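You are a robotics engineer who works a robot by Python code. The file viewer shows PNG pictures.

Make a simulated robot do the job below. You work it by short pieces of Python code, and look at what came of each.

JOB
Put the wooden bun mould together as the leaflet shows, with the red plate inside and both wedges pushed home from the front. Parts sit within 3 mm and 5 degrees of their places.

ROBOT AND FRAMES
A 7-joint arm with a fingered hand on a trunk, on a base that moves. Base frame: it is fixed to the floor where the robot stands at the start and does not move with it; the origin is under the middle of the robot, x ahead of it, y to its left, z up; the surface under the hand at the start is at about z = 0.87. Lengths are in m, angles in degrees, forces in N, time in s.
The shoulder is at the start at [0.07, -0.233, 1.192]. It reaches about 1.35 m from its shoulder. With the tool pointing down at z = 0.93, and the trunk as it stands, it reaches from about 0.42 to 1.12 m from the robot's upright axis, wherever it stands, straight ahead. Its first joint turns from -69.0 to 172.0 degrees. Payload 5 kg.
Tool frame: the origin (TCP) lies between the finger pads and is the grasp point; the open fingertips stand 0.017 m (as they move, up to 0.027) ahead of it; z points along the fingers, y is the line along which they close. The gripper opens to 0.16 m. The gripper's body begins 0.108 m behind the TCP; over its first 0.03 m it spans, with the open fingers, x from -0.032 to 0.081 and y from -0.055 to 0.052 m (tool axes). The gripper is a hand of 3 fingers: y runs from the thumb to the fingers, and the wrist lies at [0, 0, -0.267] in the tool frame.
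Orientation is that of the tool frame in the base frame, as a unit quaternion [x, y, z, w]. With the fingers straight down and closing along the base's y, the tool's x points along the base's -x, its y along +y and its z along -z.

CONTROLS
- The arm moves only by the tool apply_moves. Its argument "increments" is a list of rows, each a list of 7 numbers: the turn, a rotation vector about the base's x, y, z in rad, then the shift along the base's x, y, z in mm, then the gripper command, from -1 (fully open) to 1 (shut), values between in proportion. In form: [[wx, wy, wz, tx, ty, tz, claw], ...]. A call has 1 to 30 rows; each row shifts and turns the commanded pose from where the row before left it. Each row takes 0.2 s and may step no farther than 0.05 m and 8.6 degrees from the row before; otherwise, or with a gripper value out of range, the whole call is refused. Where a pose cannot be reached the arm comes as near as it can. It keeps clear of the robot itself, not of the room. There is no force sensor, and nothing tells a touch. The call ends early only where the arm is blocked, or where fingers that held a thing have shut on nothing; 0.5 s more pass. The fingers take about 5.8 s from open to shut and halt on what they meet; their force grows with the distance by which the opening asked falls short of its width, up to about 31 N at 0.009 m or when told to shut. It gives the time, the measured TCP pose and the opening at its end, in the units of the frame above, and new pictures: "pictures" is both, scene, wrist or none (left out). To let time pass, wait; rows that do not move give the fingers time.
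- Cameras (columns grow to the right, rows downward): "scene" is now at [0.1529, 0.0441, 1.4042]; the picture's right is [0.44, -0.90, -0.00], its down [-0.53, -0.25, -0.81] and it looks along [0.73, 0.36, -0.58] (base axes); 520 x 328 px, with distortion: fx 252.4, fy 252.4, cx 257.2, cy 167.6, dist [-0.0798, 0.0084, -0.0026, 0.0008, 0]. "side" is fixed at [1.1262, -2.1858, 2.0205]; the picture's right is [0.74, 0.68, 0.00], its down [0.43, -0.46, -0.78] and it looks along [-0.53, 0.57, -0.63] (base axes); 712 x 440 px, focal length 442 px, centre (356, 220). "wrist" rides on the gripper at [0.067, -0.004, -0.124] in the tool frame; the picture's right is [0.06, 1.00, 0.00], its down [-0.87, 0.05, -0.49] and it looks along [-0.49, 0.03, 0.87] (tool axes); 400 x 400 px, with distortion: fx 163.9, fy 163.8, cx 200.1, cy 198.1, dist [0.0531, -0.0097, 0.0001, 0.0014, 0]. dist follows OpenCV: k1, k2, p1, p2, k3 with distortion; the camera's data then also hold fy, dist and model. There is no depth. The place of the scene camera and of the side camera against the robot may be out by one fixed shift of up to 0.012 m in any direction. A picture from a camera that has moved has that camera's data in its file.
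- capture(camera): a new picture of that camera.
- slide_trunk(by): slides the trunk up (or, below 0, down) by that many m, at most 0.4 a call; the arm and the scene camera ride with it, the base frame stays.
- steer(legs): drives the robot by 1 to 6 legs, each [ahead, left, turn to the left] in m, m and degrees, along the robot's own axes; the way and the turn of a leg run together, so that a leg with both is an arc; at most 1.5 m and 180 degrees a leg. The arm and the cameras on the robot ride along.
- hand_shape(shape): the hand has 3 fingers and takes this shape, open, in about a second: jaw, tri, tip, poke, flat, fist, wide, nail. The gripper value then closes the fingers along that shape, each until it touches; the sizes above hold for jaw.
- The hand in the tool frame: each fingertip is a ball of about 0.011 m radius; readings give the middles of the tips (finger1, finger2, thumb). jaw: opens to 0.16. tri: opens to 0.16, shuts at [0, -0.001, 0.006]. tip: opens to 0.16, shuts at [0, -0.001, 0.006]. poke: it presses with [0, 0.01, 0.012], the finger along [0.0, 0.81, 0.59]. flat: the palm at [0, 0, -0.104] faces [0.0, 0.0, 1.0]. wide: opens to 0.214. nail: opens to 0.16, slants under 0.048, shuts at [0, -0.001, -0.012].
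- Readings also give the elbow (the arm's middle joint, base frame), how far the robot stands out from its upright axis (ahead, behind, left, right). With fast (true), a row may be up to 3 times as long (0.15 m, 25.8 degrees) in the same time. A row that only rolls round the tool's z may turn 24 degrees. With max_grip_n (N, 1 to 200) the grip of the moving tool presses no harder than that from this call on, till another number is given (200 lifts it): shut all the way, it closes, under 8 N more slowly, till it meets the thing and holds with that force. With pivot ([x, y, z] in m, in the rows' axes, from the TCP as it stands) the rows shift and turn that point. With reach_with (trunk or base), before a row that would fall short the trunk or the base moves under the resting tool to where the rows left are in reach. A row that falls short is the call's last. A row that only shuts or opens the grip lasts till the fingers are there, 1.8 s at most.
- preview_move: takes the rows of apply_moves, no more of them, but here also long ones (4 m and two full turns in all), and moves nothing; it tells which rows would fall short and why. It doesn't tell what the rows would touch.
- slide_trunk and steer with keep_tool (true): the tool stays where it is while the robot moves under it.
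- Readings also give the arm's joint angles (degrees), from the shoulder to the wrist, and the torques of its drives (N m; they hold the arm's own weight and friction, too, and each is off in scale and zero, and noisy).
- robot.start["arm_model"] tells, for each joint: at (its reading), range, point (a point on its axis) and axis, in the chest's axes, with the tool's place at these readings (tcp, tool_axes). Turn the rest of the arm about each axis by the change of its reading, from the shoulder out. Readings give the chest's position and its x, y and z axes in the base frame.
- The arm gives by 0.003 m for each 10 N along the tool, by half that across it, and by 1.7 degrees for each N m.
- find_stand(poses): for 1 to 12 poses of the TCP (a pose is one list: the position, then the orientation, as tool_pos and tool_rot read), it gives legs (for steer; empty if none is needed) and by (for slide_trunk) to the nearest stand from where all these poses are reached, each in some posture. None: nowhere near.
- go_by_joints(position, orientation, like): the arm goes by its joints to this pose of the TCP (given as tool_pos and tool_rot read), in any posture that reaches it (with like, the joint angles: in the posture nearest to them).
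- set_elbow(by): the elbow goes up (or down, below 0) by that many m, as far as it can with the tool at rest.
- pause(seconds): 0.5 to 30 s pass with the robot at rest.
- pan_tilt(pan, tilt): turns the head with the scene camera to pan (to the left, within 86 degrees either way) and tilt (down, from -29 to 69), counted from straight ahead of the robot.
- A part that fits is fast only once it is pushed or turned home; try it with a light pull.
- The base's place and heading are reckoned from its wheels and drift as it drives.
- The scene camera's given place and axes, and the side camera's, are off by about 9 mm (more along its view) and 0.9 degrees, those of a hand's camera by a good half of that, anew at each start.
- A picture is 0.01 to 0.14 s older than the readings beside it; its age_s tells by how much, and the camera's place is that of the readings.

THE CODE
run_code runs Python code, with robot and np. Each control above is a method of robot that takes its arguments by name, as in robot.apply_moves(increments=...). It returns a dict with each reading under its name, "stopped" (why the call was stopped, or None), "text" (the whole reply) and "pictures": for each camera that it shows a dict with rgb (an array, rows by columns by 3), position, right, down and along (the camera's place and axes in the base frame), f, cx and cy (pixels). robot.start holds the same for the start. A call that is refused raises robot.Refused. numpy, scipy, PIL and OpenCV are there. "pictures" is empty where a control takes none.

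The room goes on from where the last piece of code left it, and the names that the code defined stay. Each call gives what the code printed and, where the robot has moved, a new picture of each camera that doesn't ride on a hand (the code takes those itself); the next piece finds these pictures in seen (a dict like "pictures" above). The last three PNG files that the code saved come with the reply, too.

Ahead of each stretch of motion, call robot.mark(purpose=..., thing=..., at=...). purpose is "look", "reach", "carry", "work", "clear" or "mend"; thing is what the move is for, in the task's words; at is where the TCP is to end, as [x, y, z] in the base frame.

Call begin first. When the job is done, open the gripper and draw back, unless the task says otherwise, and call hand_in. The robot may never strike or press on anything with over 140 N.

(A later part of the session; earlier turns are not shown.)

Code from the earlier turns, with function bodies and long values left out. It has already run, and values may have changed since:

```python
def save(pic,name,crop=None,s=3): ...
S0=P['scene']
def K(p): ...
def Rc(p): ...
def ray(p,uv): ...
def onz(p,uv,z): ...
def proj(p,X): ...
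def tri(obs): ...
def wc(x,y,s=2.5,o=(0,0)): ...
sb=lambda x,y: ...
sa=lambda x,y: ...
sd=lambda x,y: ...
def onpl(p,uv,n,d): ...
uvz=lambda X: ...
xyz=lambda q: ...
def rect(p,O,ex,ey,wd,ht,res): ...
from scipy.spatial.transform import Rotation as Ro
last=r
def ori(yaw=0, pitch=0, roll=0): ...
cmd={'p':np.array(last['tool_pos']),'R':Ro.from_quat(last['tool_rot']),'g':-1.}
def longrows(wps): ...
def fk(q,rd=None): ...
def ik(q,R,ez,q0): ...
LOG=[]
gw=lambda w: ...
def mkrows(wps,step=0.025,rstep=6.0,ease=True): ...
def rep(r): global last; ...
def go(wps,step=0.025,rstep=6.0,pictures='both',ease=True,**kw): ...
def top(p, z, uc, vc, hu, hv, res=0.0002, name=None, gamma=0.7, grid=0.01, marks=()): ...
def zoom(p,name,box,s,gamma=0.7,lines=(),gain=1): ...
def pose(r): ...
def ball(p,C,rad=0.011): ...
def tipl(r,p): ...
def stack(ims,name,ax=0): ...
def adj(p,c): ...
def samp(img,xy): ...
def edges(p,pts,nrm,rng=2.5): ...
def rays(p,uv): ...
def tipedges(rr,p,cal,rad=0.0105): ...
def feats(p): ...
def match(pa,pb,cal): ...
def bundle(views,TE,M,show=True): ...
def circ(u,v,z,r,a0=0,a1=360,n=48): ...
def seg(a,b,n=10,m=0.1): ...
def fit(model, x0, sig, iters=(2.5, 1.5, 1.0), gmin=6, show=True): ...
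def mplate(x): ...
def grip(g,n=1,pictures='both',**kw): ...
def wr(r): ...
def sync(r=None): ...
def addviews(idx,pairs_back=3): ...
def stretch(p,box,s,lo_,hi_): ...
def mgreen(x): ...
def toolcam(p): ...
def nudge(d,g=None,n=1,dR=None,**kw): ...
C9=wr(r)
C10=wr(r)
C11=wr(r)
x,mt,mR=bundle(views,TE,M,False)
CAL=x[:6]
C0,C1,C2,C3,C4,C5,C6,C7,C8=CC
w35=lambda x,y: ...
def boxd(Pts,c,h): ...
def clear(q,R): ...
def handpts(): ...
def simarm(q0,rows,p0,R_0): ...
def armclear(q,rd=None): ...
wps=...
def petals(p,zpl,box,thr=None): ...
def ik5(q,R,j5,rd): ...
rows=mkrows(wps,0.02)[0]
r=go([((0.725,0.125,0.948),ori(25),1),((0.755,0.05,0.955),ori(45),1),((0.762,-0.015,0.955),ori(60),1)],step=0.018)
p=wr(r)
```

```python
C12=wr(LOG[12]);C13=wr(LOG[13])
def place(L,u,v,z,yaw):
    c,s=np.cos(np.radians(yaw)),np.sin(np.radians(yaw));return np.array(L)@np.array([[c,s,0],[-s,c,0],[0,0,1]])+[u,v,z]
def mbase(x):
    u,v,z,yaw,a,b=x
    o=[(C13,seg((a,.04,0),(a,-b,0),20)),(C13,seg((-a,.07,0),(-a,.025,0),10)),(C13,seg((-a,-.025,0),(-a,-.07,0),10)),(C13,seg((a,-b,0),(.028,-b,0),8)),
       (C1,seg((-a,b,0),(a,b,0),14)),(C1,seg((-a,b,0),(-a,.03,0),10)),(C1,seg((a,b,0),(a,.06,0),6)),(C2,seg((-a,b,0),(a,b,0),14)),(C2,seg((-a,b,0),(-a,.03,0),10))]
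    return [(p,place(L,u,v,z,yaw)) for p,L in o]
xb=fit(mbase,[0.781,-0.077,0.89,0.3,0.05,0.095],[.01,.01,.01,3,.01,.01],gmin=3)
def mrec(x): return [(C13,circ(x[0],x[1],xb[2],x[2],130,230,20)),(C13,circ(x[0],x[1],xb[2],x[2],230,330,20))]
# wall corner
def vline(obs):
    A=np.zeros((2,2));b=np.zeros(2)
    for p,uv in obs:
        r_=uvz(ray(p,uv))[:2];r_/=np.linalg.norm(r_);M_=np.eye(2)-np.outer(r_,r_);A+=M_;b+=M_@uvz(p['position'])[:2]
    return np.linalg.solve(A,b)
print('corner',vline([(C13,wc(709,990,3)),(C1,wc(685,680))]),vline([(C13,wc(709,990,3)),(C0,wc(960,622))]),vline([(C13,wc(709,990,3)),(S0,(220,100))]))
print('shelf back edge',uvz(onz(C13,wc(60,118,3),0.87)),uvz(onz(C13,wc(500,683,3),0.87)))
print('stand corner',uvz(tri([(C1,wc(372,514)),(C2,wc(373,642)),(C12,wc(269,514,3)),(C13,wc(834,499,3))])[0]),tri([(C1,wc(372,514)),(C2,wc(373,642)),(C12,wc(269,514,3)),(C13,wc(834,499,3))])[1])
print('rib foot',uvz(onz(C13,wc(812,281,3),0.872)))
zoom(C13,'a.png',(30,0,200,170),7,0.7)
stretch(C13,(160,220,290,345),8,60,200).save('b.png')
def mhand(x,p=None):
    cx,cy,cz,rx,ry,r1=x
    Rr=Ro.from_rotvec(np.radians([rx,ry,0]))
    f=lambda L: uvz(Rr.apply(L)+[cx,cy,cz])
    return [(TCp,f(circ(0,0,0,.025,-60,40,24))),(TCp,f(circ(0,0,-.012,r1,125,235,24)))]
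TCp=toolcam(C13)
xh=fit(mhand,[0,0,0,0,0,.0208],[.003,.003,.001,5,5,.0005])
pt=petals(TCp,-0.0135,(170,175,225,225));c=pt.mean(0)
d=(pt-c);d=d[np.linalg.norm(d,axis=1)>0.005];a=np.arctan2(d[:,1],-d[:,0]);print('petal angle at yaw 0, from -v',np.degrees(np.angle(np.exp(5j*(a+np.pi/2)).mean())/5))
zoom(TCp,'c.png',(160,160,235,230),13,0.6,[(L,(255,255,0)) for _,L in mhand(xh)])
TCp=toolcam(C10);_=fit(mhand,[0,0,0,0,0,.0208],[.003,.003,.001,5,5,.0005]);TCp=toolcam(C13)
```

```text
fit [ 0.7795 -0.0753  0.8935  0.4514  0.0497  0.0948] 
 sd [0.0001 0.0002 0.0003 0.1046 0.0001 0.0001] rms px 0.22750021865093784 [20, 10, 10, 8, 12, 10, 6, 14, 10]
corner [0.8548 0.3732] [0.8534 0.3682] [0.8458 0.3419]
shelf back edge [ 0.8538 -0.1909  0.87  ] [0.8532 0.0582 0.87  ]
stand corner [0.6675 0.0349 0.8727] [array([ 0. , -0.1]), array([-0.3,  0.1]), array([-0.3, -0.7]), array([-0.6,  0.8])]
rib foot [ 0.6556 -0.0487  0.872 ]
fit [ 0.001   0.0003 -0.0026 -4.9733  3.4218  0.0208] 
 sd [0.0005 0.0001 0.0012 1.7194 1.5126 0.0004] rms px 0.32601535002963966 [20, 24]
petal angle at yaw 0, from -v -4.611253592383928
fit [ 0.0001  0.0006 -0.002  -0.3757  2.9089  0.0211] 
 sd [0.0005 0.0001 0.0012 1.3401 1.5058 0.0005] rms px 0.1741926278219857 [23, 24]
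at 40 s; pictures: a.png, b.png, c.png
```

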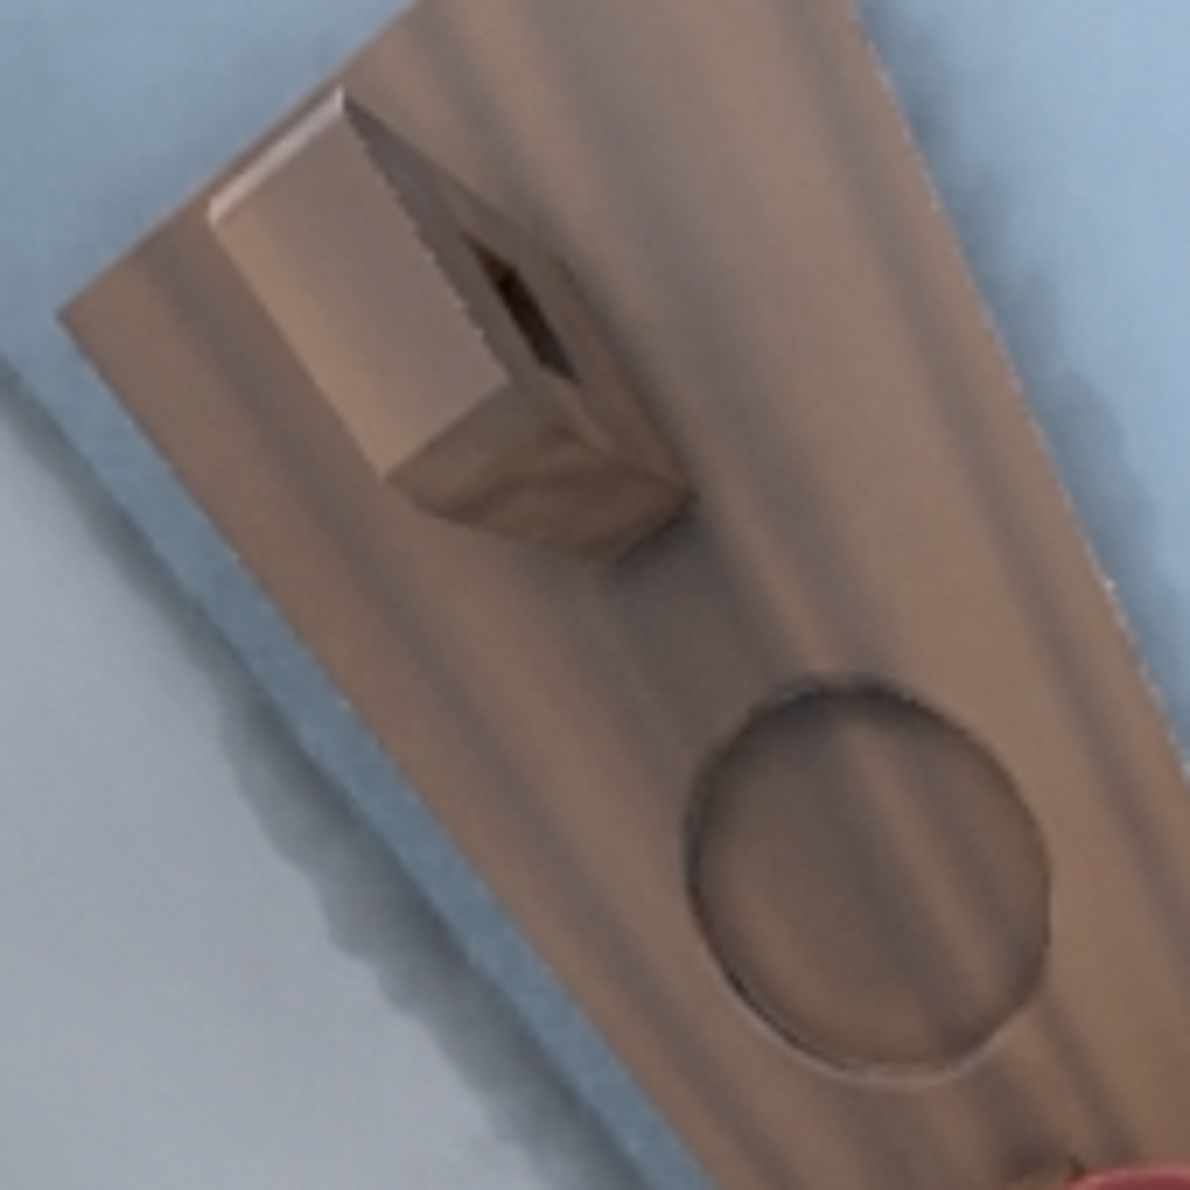

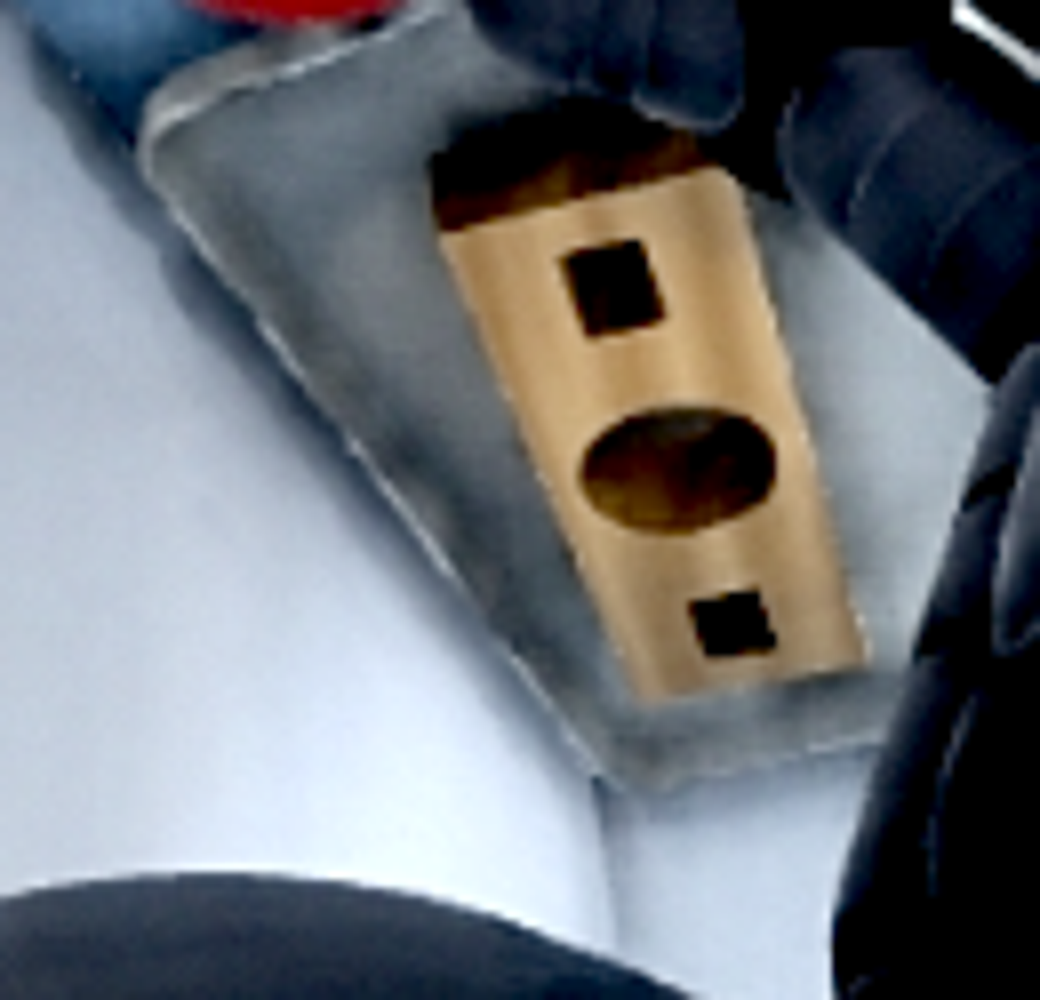

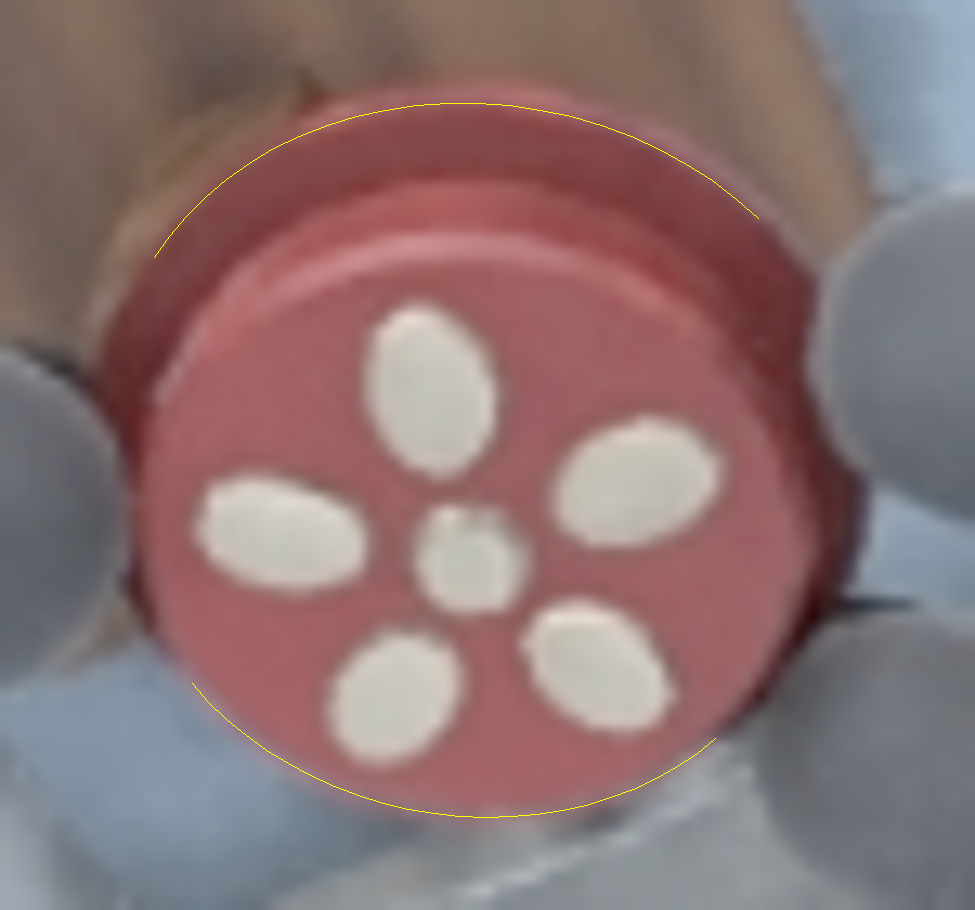

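```python
Rp=ori(75,0,-9)
print(clear((.78,-.078,.894),Rp))
wps=[((0.773,-0.066,0.953),ori(73,0,-8),1),((0.777,-0.0755,0.935),Rp,1),((0.778,-0.0755,0.912),Rp,1)]
rows=mkrows(wps,0.012)[0];print(robot.preview_move(increments=rows)['text'])
print([armclear(q) for q in simarm(last['joint angles'],rows,0,0)])
```

```text
{'wall': np.float64(9.8), 'L': np.float64(24.4), 'R': np.float64(34.0), 'base': np.float64(-0.3)}
every row is in reach
fingertips at the last pose, as now bent (base frame): [[0.745, 0.042, 0.919], [0.748, 0.072, 0.919], [0.809, 0.051, 0.929]]
[(0.069, 0.069), (0.07, 0.066), (0.072, 0.062), (0.074, 0.058), (0.076, 0.053), (0.079, 0.049), (0.085, 0.043), (0.089, 0.038), (0.092, 0.035), (0.094, 0.033)]
at 40 s; pictures: scene, side
```

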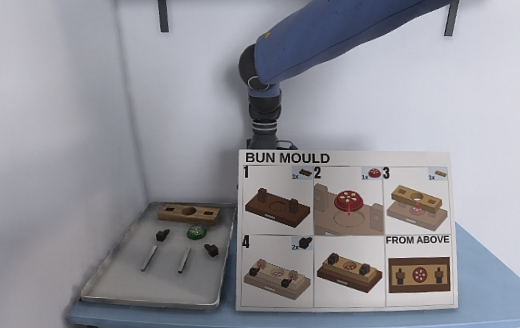

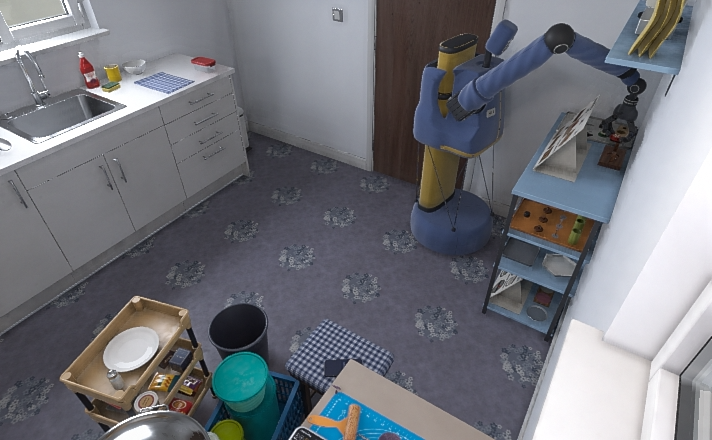

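```python
r=go(wps,step=0.012)
p=wr(r);print(petals(toolcam(p),-0.0135,(170,175,225,225)).mean(0)*1000,armclear(r['joint angles']))
def baselines(xb):
    u,v,z,yaw,a,b=xb
    Ls=[np.array([(a,b,0),(a,-b,0),(-a,-b,0),(-a,b,0),(a,b,0)]),circ(0,0,0,.0265)]
    Ls[0]=np.concatenate([seg(Ls[0][i],Ls[0][i+1],10,0) for i in range(4)])
    for s in(-.06,.06): Ls.append(np.array([(.008,s+.011,0),(.008,s-.011,0),(-.008,s-.011,0),(-.008,s+.011,0),(.008,s+.011,0)]))
    return [(place(L,u,v,z,yaw),(255,255,0)) for L in Ls]
zoom(p,'a.png',(0,0,400,400),3,0.7,baselines(xb))
zoom(p,'b.png',(140,130,260,240),9,0.7)
```

```text
stopped None t 42.5 uvz [ 0.7773 -0.0752  0.9116] cmd [ 0.778  -0.0755  0.912 ] rot err [-0.2494  0.2101 -0.0304] w 0.0402
 tips [[0.0152, 0.0307, -0.0121], [-0.0149, 0.0307, -0.0123], [0.0002, -0.0322, -0.0129]] elbow [ 0.4273 -0.3497  1.4277] q [135.6, 7.2, -127.8, 99.4, -53.8, 30.7, 5.0] tau [39.03, 3.17, 13.41, -14.25, -0.14, -0.41, -0.11] chest [0.0053, -0.0015, 1.0414] [0.0006, -0.0001, 0.3]
 log 14
[ -0.045    0.3173 -13.5   ] (0.096, 0.036)
at 43 s; pictures: scene, side, a.png, b.png
```

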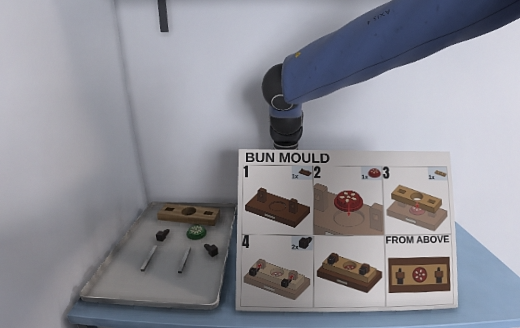

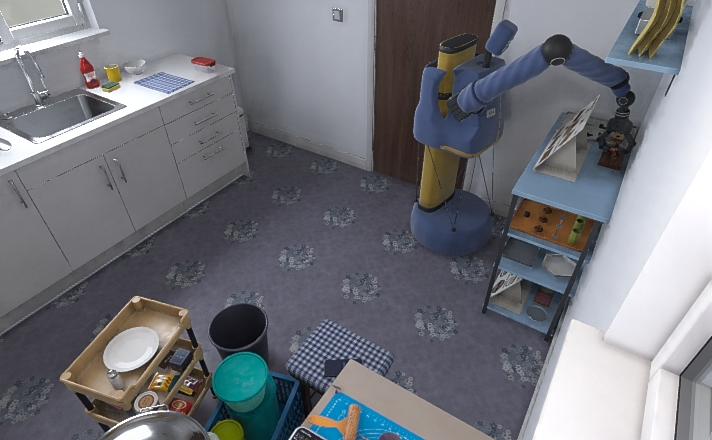

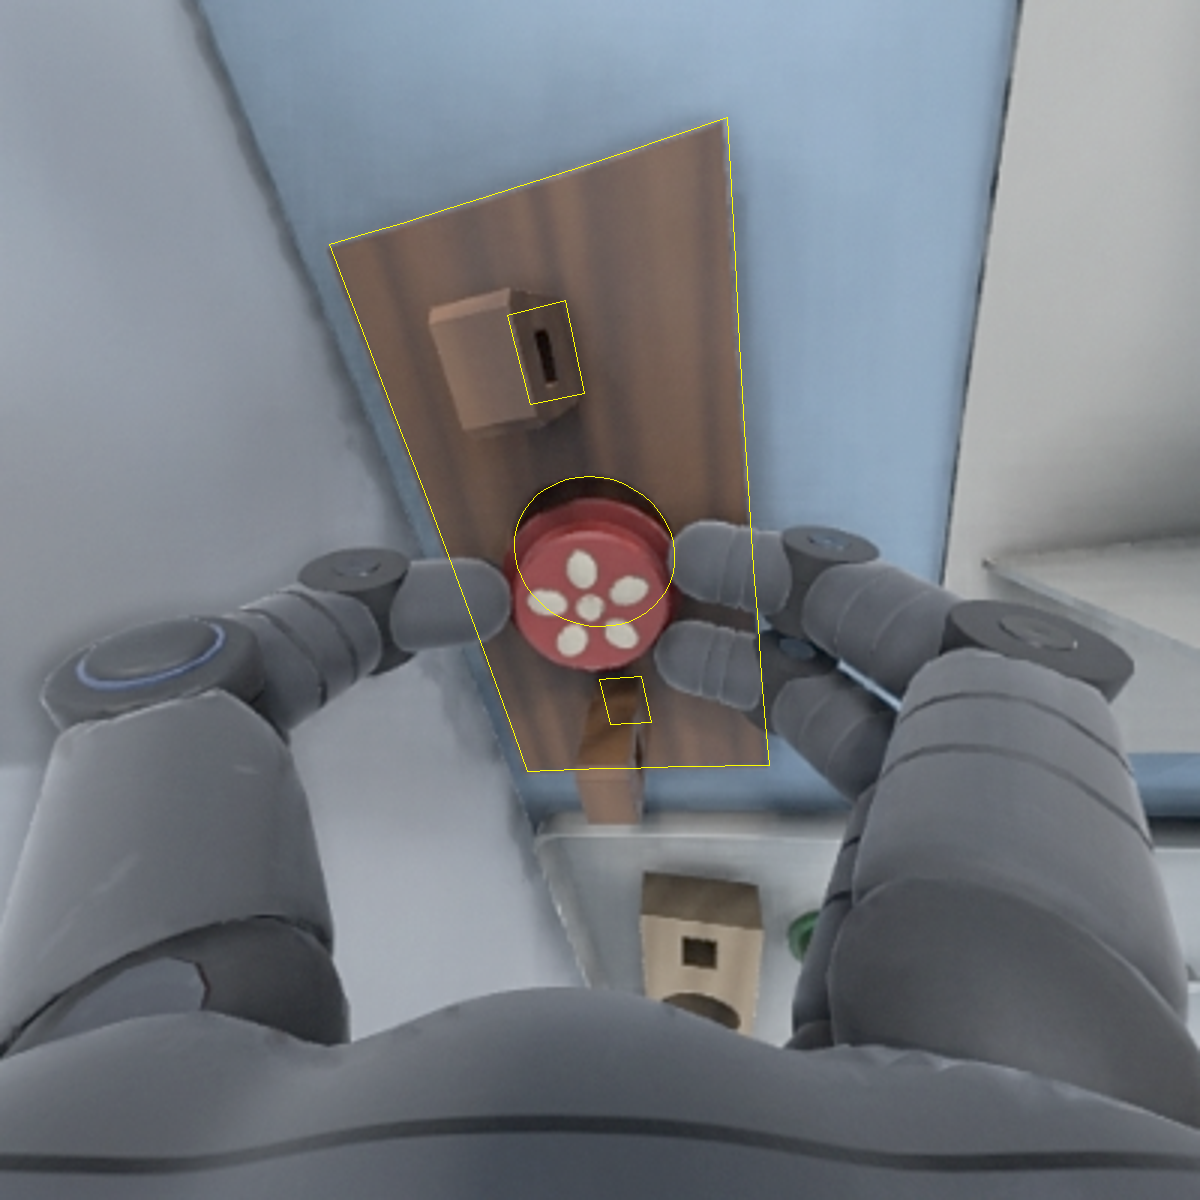

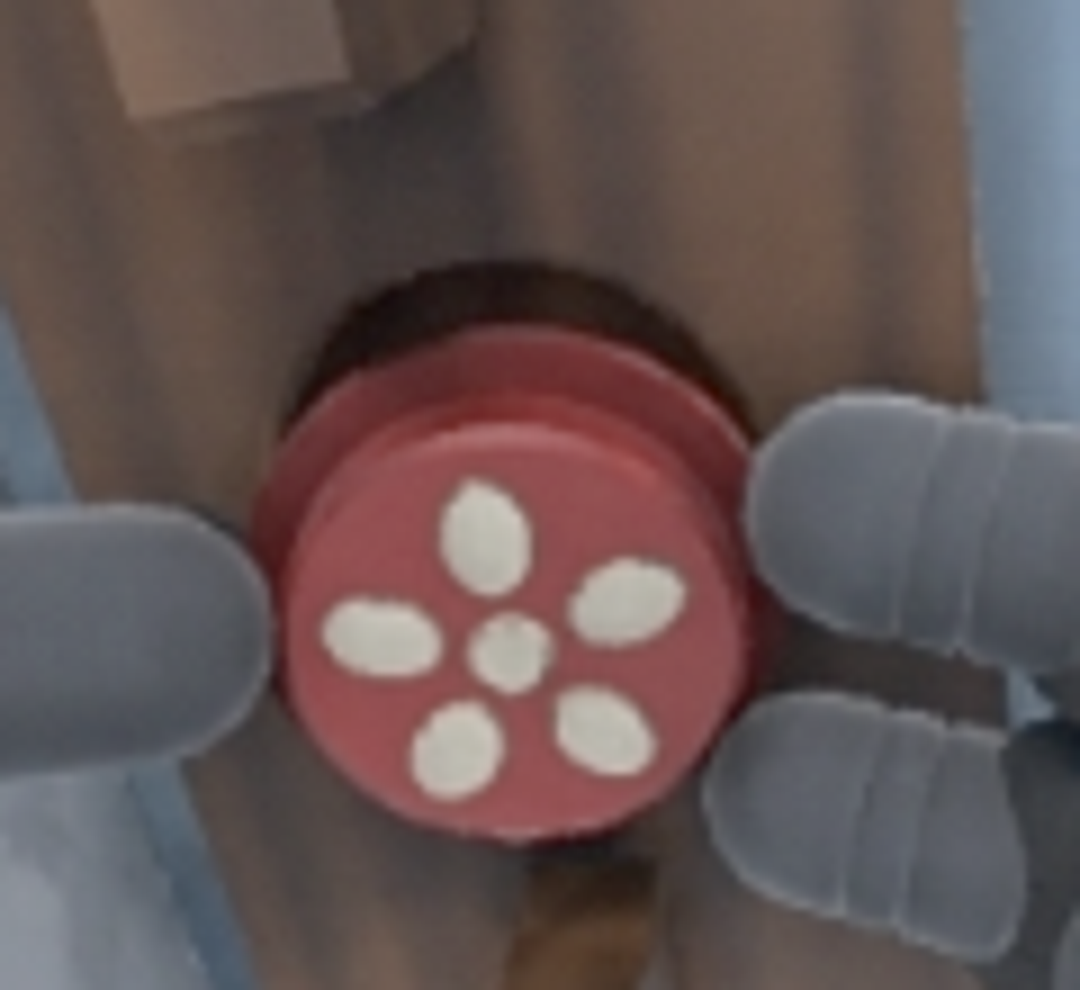

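```python
C14=p
def mbase2(x):
    u,v,z,yaw,a,b=x
    o=[seg((a,.0-.01,0),(a,-b,0),14),seg((a,.055,0),(a,b,0),6),seg((-a,-.025,0),(-a,-b,0),14),seg((-a,.065,0),(-a,b,0),6),seg((a,-b,0),(-a,-b,0),20),seg((a,b,0),(.025,b,0),6),seg((-a,b,0),(-.005,b,0),8)]
    return [(C14,place(L,u,v,z,yaw)) for L in o]
xb1=fit(lambda x:mbase(x)+mbase2(x),xb,[.01,.01,.01,3,.01,.01],gmin=3)
xb2=fit(mbase2,[*xb[:4],.05,.095],[.01,.01,.01,3,1e-5,1e-5],gmin=3)
def mhand(x,p=None):
    cx,cy,cz,rx,ry,r1,h=x
    Rr=Ro.from_rotvec(np.radians([rx,ry,0]))
    f=lambda L: uvz(Rr.apply(L)+[cx,cy,cz])
    return [(TCp,f(circ(0,0,0,.025,-65,35,24))),(TCp,f(circ(0,0,-h,r1,135,240,24)))]
def redness(p):
    q=dict(p);a=p['rgb'].astype(float);v=(a[...,0]-1.7*a[...,1]+0.7*a[...,2])/(a.sum(2)+10)*600;q['rgb']=np.repeat(v[...,None],3,2);return q
for pp in (C9,C10,C13,C14):
    TCp=redness(toolcam(pp));xh=fit(mhand,[0,0,0,0,0,.0208,.012],[.003,.003,.004,5,.5,.0005,.0003])
    pt=petals(toolcam(pp),-0.0135,(170,175,225,225));c=pt.mean(0);d=(pt-c);d=d[np.linalg.norm(d,axis=1)>0.005];a=np.arctan2(d[:,1],-d[:,0]);print('   petals',c,np.linalg.norm(d,axis=1).mean(),np.degrees(np.angle(np.exp(5j*(a+np.pi/2)).mean())/5))
def toolfrom(c):
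    Rt=Rc(c)@(mR@Ro.from_rotvec(CAL[3:]).as_matrix()).T
    return c['position']-Rt@(mt+mR@CAL[:3]),Rt
t_,Rt=toolfrom(C14);print('tool',uvz(t_),'plate',uvz(t_+Rt@xh[:3]))
zoom(toolcam(C14),'c.png',(160,160,235,230),13,0.6,[(L,(255,255,0)) for _,L in mhand(xh)])
```

```text
fit [ 0.7799 -0.075   0.8938  0.6242  0.0497  0.0946] 
 sd [0.0001 0.0001 0.0001 0.0675 0.0001 0.0001] rms px 0.41908537494094844 [19, 10, 7, 7, 12, 10, 6, 14, 10, 14, 6, 11, 5, 20, 5, 8]
fit [ 0.7805 -0.0746  0.8932  0.604   0.05    0.095 ] 
 sd [0.0001 0.0001 0.0001 0.0649 0.     0.    ] rms px 0.23812597845608435 [14, 6, 14, 4, 20, 6, 8]
fit [-0.0008  0.0008 -0.0016 -0.0615  0.3165  0.0203  0.0119] 
 sd [0.0005 0.0002 0.0013 1.7856 0.6183 0.0005 0.0003] rms px 0.21498721048952332 [24, 24]
   petals [-0.0014  0.0008 -0.0135] 0.011753028442377763 -2.9509510069521863
fit [-0.0007  0.0005 -0.0012 -0.4738  0.2946  0.0207  0.0119] 
 sd [0.0004 0.0001 0.0011 1.812  0.5995 0.0004 0.0003] rms px 0.21466387483357133 [24, 24]
   petals [-0.0012  0.0006 -0.0135] 0.011788538881232241 -3.5343170718700754
fit [ 0.0007  0.     -0.0032 -3.5746  0.2247  0.0199  0.0119] 
 sd [0.0005 0.0002 0.0015 2.0117 0.5542 0.0006 0.0003] rms px 0.2669696789845438 [24, 24]
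   petals [-0.0003 -0.0003 -0.0135] 0.011597176944240848 -4.611253592383928
fit [ 0.0048 -0.001  -0.008  14.6134 -0.0365  0.0206  0.012 ] 
 sd [0.0004 0.0002 0.0013 1.9331 0.4843 0.0004 0.0003] rms px 0.39266365159903194 [21, 19]
   petals [-0.      0.0003 -0.0135] 0.011677442564238907 -4.586065193049512
tool [ 0.7774 -0.0748  0.912 ] plate [ 0.7759 -0.0794  0.9201]
at 43 s; pictures: c.png
```

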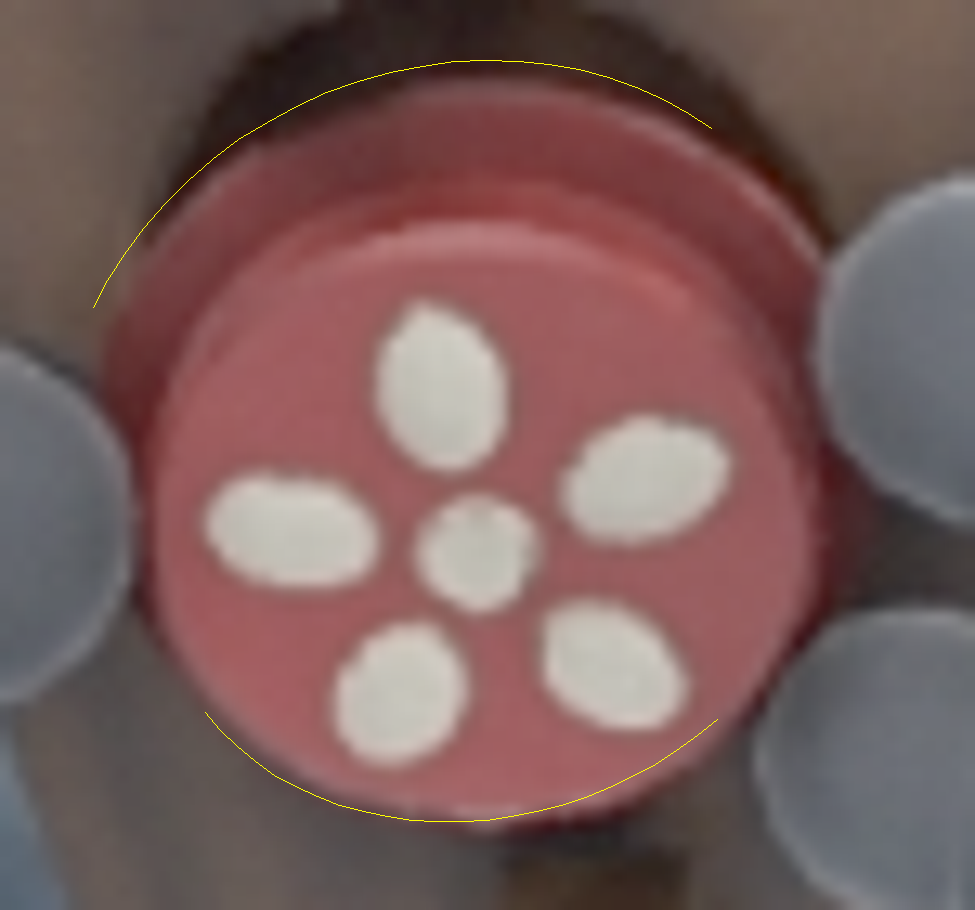

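```python
r=go([((0.7808,-0.0765,0.904),ori(75,0,-8.3),1),((0.781,-0.0766,0.8975),ori(75,0,-8),1)],step=0.004)
p=wr(r);print(petals(toolcam(p),-0.0135,(170,175,225,225)).mean(0)*1000,armclear(r['joint angles']))
C14=p
xb2=fit(mbase2,xb2,[.01,.01,.01,3,1e-5,1e-5],gmin=3)
t_,Rt=toolfrom(p);print('tool',uvz(t_),'plate',uvz(t_+Rt@[-.0013,.0006,.002]))
zoom(p,'a.png',(0,0,400,400),3,0.7,baselines(xb2))
zoom(p,'b.png',(140,130,260,240),9,0.6)
```

```text
stopped None t 43.9 uvz [ 0.7808 -0.0762  0.8977] cmd [ 0.781  -0.0766  0.8975] rot err [ 0.1063 -0.2334 -0.0809] w 0.0402
 tips [[0.0152, 0.0307, -0.0121], [-0.0149, 0.0307, -0.0123], [0.0002, -0.0322, -0.0129]] elbow [ 0.4362 -0.3493  1.4174] q [134.3, 7.5, -128.0, 99.1, -53.4, 30.2, 4.8] tau [38.8, 4.67, 14.14, -15.26, -0.26, -0.13, -0.27] chest [0.0053, -0.0015, 1.0415] [0.0006, -0.0001, 0.3]
 log 15
[ -0.0908   0.2831 -13.5   ] (0.1, 0.036)
fit [ 0.7796 -0.0766  0.8929  0.4999  0.05    0.095 ] 
 sd [0.0001 0.0001 0.0001 0.0595 0.     0.    ] rms px 0.25579152808125566 [14, 6, 14, 6, 18, 6, 8]
tool [ 0.7795 -0.0778  0.8975] plate [ 0.7795 -0.0765  0.8954]
at 44 s; pictures: scene, side, a.png, b.png
```

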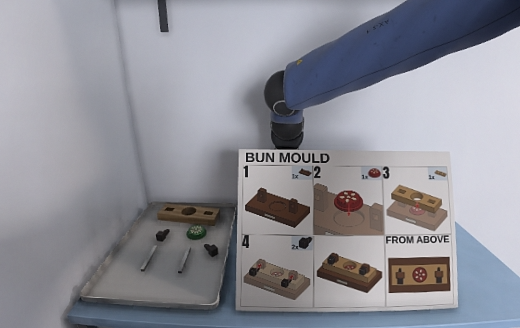

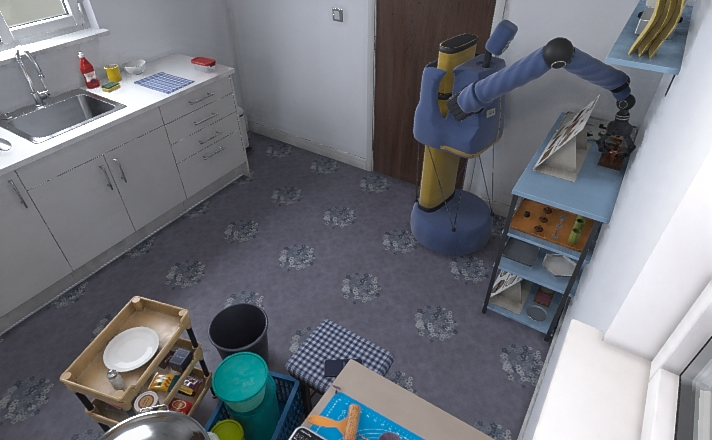

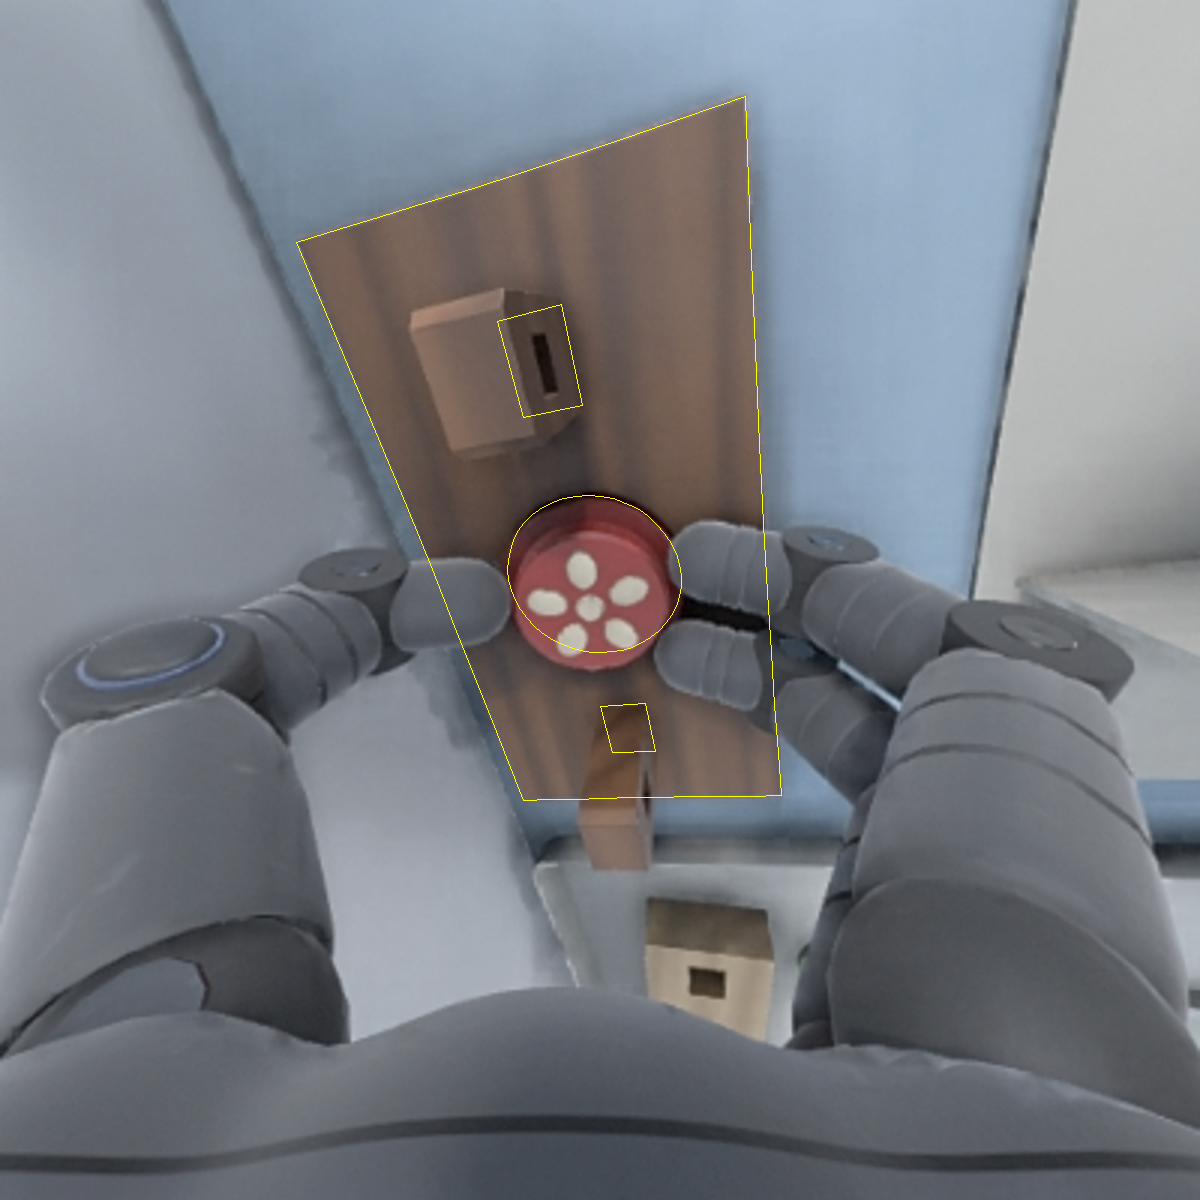

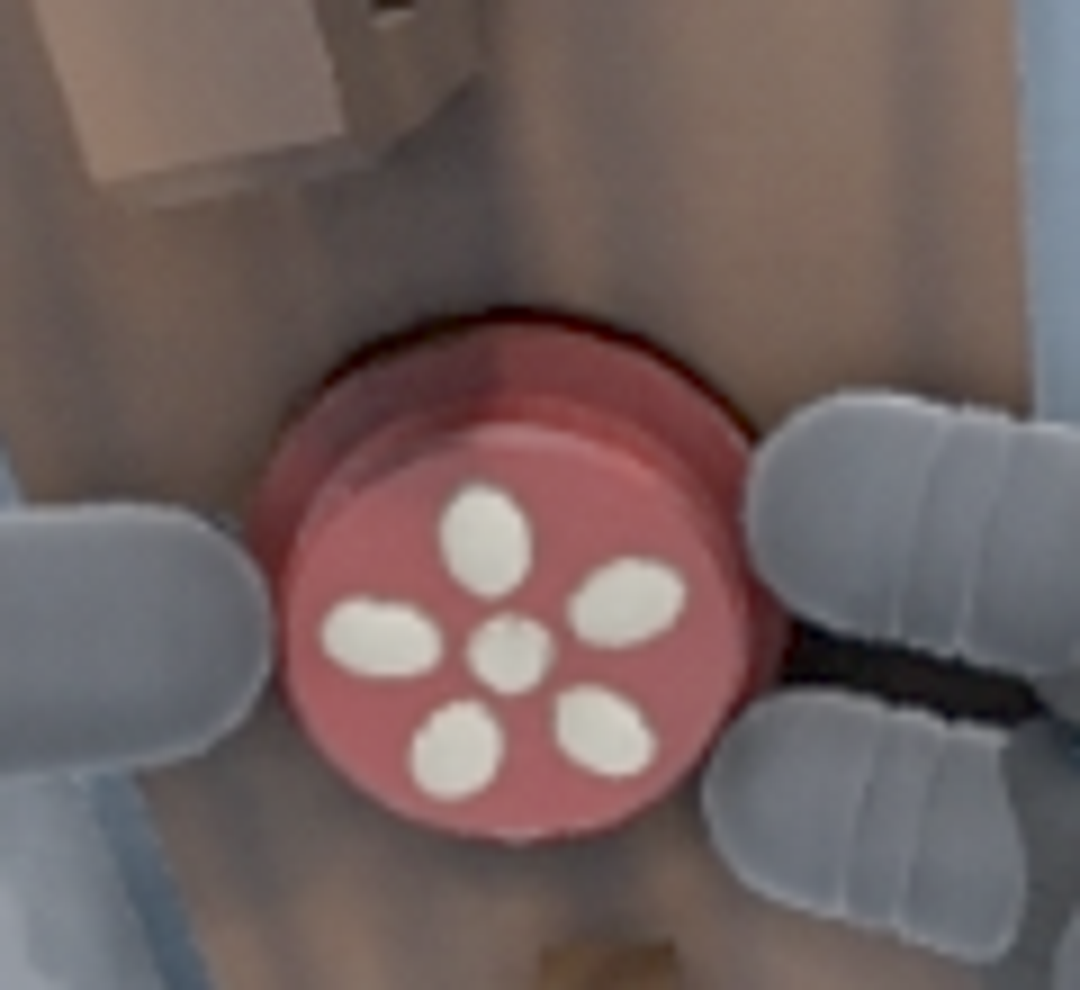

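```python
rows=[[0,0,0,0,0,-1.2,1],[0,0,0,0,0,0,1],[0,0,0,0,0,0,gw(.0465)]]
r=robot.apply_moves(increments=rows,pictures='both');cmd['p']=cmd['p']+[0,0,-.0012];cmd['g']=gw(.0465);rep(r)
p=wr(r);C14=p
xb2=fit(mbase2,xb2,[.01,.01,.01,3,1e-5,1e-5],gmin=3)
for h in (0.009,0.010,0.011):
    pt=uvz(petals(p,xb2[2]+h,(170,170,225,225)));c=pt.mean(0);d=(pt-c);d=d[np.linalg.norm(d,axis=1)>0.005];a=np.arctan2(d[:,1],d[:,0]);print('   petals',c-xb2[:3],np.linalg.norm(d,axis=1).mean(),np.degrees(np.angle(np.exp(5j*(a+np.pi/2)).mean())/5))
zoom(p,'a.png',(140,130,260,240),9,0.6,baselines(xb2)+[(circ(xb2[0],xb2[1],xb2[2]+.009,.021),(0,255,255))])
zoom(p,'b.png',(140,130,260,240),9,0.6)
```

```text
stopped None t 45.5 uvz [ 0.781  -0.0763  0.8976] cmd [ 0.781  -0.0766  0.8963] rot err [ 0.0444 -0.1373 -0.0868] w 0.0482
 tips [[0.015, 0.0332, -0.0119], [-0.0146, 0.0327, -0.0122], [0.0002, -0.0355, -0.0129]] elbow [ 0.4362 -0.3493  1.4174] q [134.2, 7.5, -128.0, 99.0, -53.4, 30.3, 4.8] tau [38.15, 4.07, 14.45, -11.72, -0.13, 0.23, -0.26] chest [0.0052, -0.0015, 1.0415] [0.0006, -0.0001, 0.3]
 log 16
fit [ 0.7807 -0.0756  0.8925  0.6233  0.05    0.095 ] 
 sd [0.0001 0.0001 0.0001 0.0553 0.     0.    ] rms px 0.24087078259863068 [14, 6, 14, 6, 19, 6, 8]
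   petals [0.0007 0.0003 0.009 ] 0.011625852190002726 -1.6707018084213914
   petals [ 0.0005 -0.0003  0.01  ] 0.011529967803187996 -1.670701808421302
   petals [ 0.0002 -0.0008  0.011 ] 0.011434083416373322 -1.6707018084212222
at 46 s; pictures: scene, side, a.png, b.png
```

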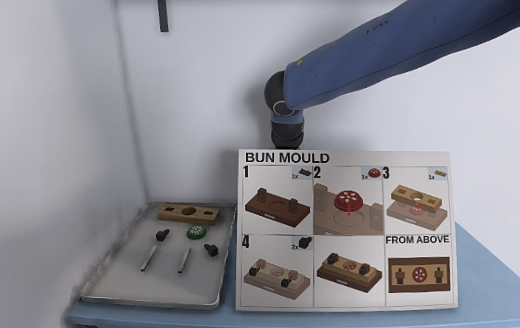

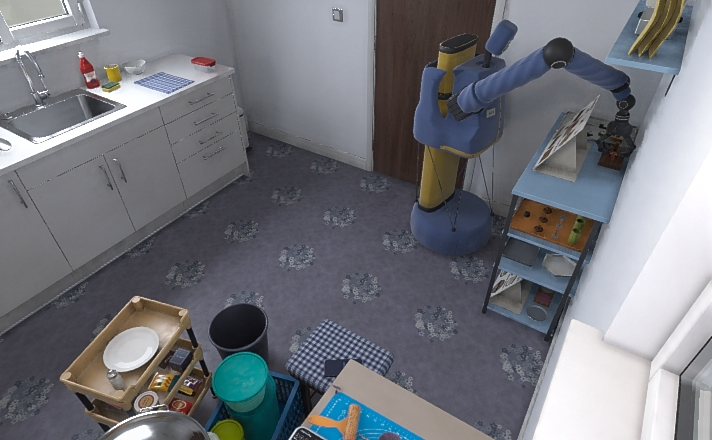

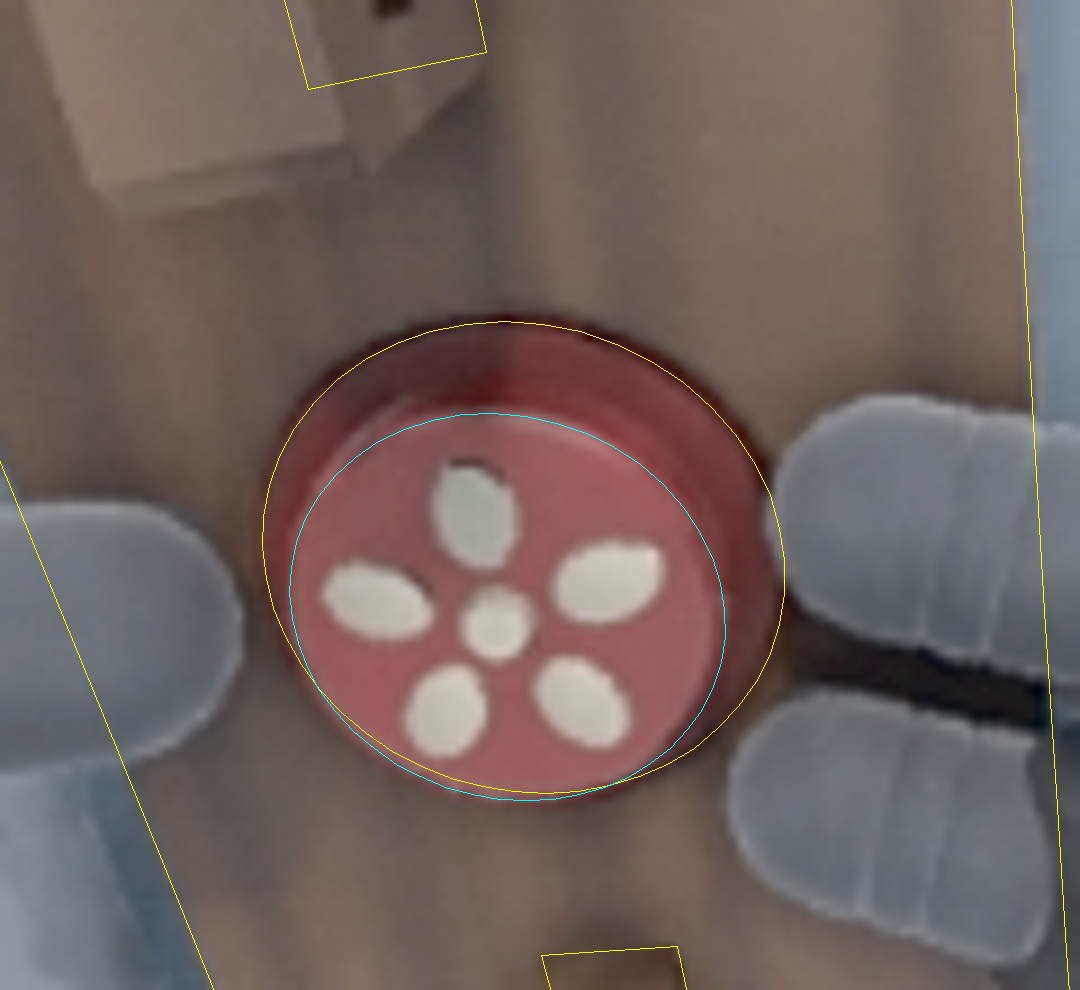

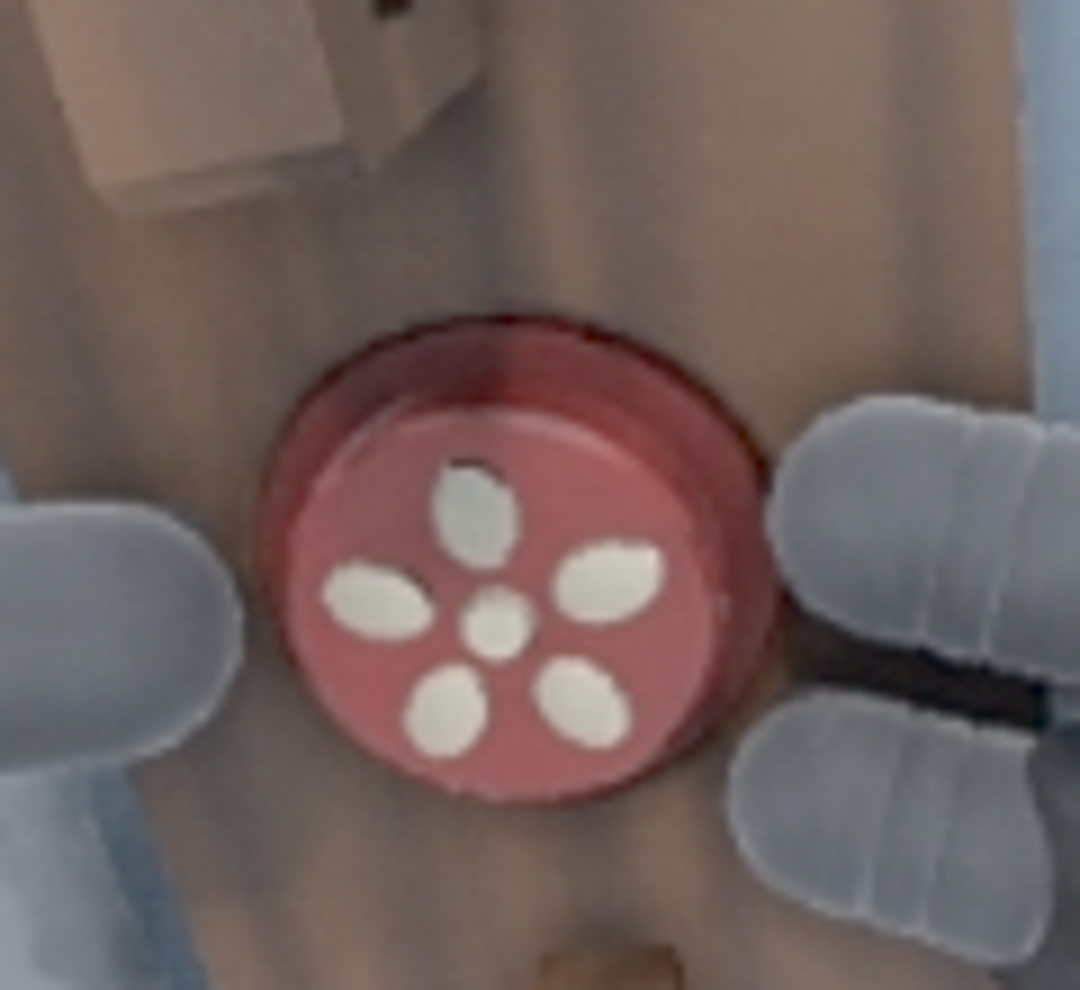

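```python
C16=p
robot.mark(purpose="clear",thing="red plate",at=[float(a) for a in xyz((0.75,-0.045,0.98))])
r=go([((0.778,-0.0766,0.915),ori(75,0,-8),gw(.0465)),((0.77,-0.074,0.955),ori(66,0,-5),gw(.0465)),((0.75,-0.045,0.98),ori(0),gw(.0465))],step=0.018,rstep=8,pictures='none')
robot.mark(purpose="reach",thing="upper board of the bun mould",at=[float(a) for a in xyz((0.775,0.2,0.885))])
r=robot.hand_shape(shape='wide');rep(r)
p=adj(robot.capture(camera='wrist')['pictures']['wrist'],CAL);C17=p;R17=r
zoom(p,'a.png',(0,0,400,400),3,0.7,baselines(xb2)+tipl(r,p))
zoom(p,'b.png',(80,130,270,250),7,0.7)
```

```text
stopped None t 48.8 uvz [ 0.7505 -0.0448  0.9789] cmd [ 0.75  -0.045  0.98 ] rot err [-0.1235 -0.1048  0.1178] w 0.0475
 tips [[0.0153, 0.034, -0.01], [-0.0152, 0.0342, -0.012], [0.0008, -0.0349, -0.0117]] elbow [ 0.4448 -0.3643  1.4007] q [131.8, 8.8, -115.4, 92.1, -70.7, 40.1, 71.4] tau [38.04, 4.61, 14.5, -13.81, -0.08, -0.05, -0.26] chest [0.0054, -0.0013, 1.042] [0.0006, -0.0001, 0.3]
stopped None t 49.7 uvz [ 0.7504 -0.0452  0.9787] cmd [ 0.75  -0.045  0.98 ] rot err [-0.1237 -0.1049  0.2415] w 0.2108
 tips [[0.0151, 0.1165, -0.0106], [-0.0148, 0.1175, -0.011], [-0.0002, -0.1189, -0.0144]] elbow [ 0.4448 -0.3643  1.4007] q [131.8, 8.8, -115.4, 92.1, -70.7, 40.2, 71.3] tau [40.29, 5.31, 15.93, -14.64, 0.15, -0.1, 0.02] chest [0.0053, -0.0014, 1.042] [0.0006, -0.0001, 0.3]
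at 50 s; pictures: scene, side, a.png, b.png
```

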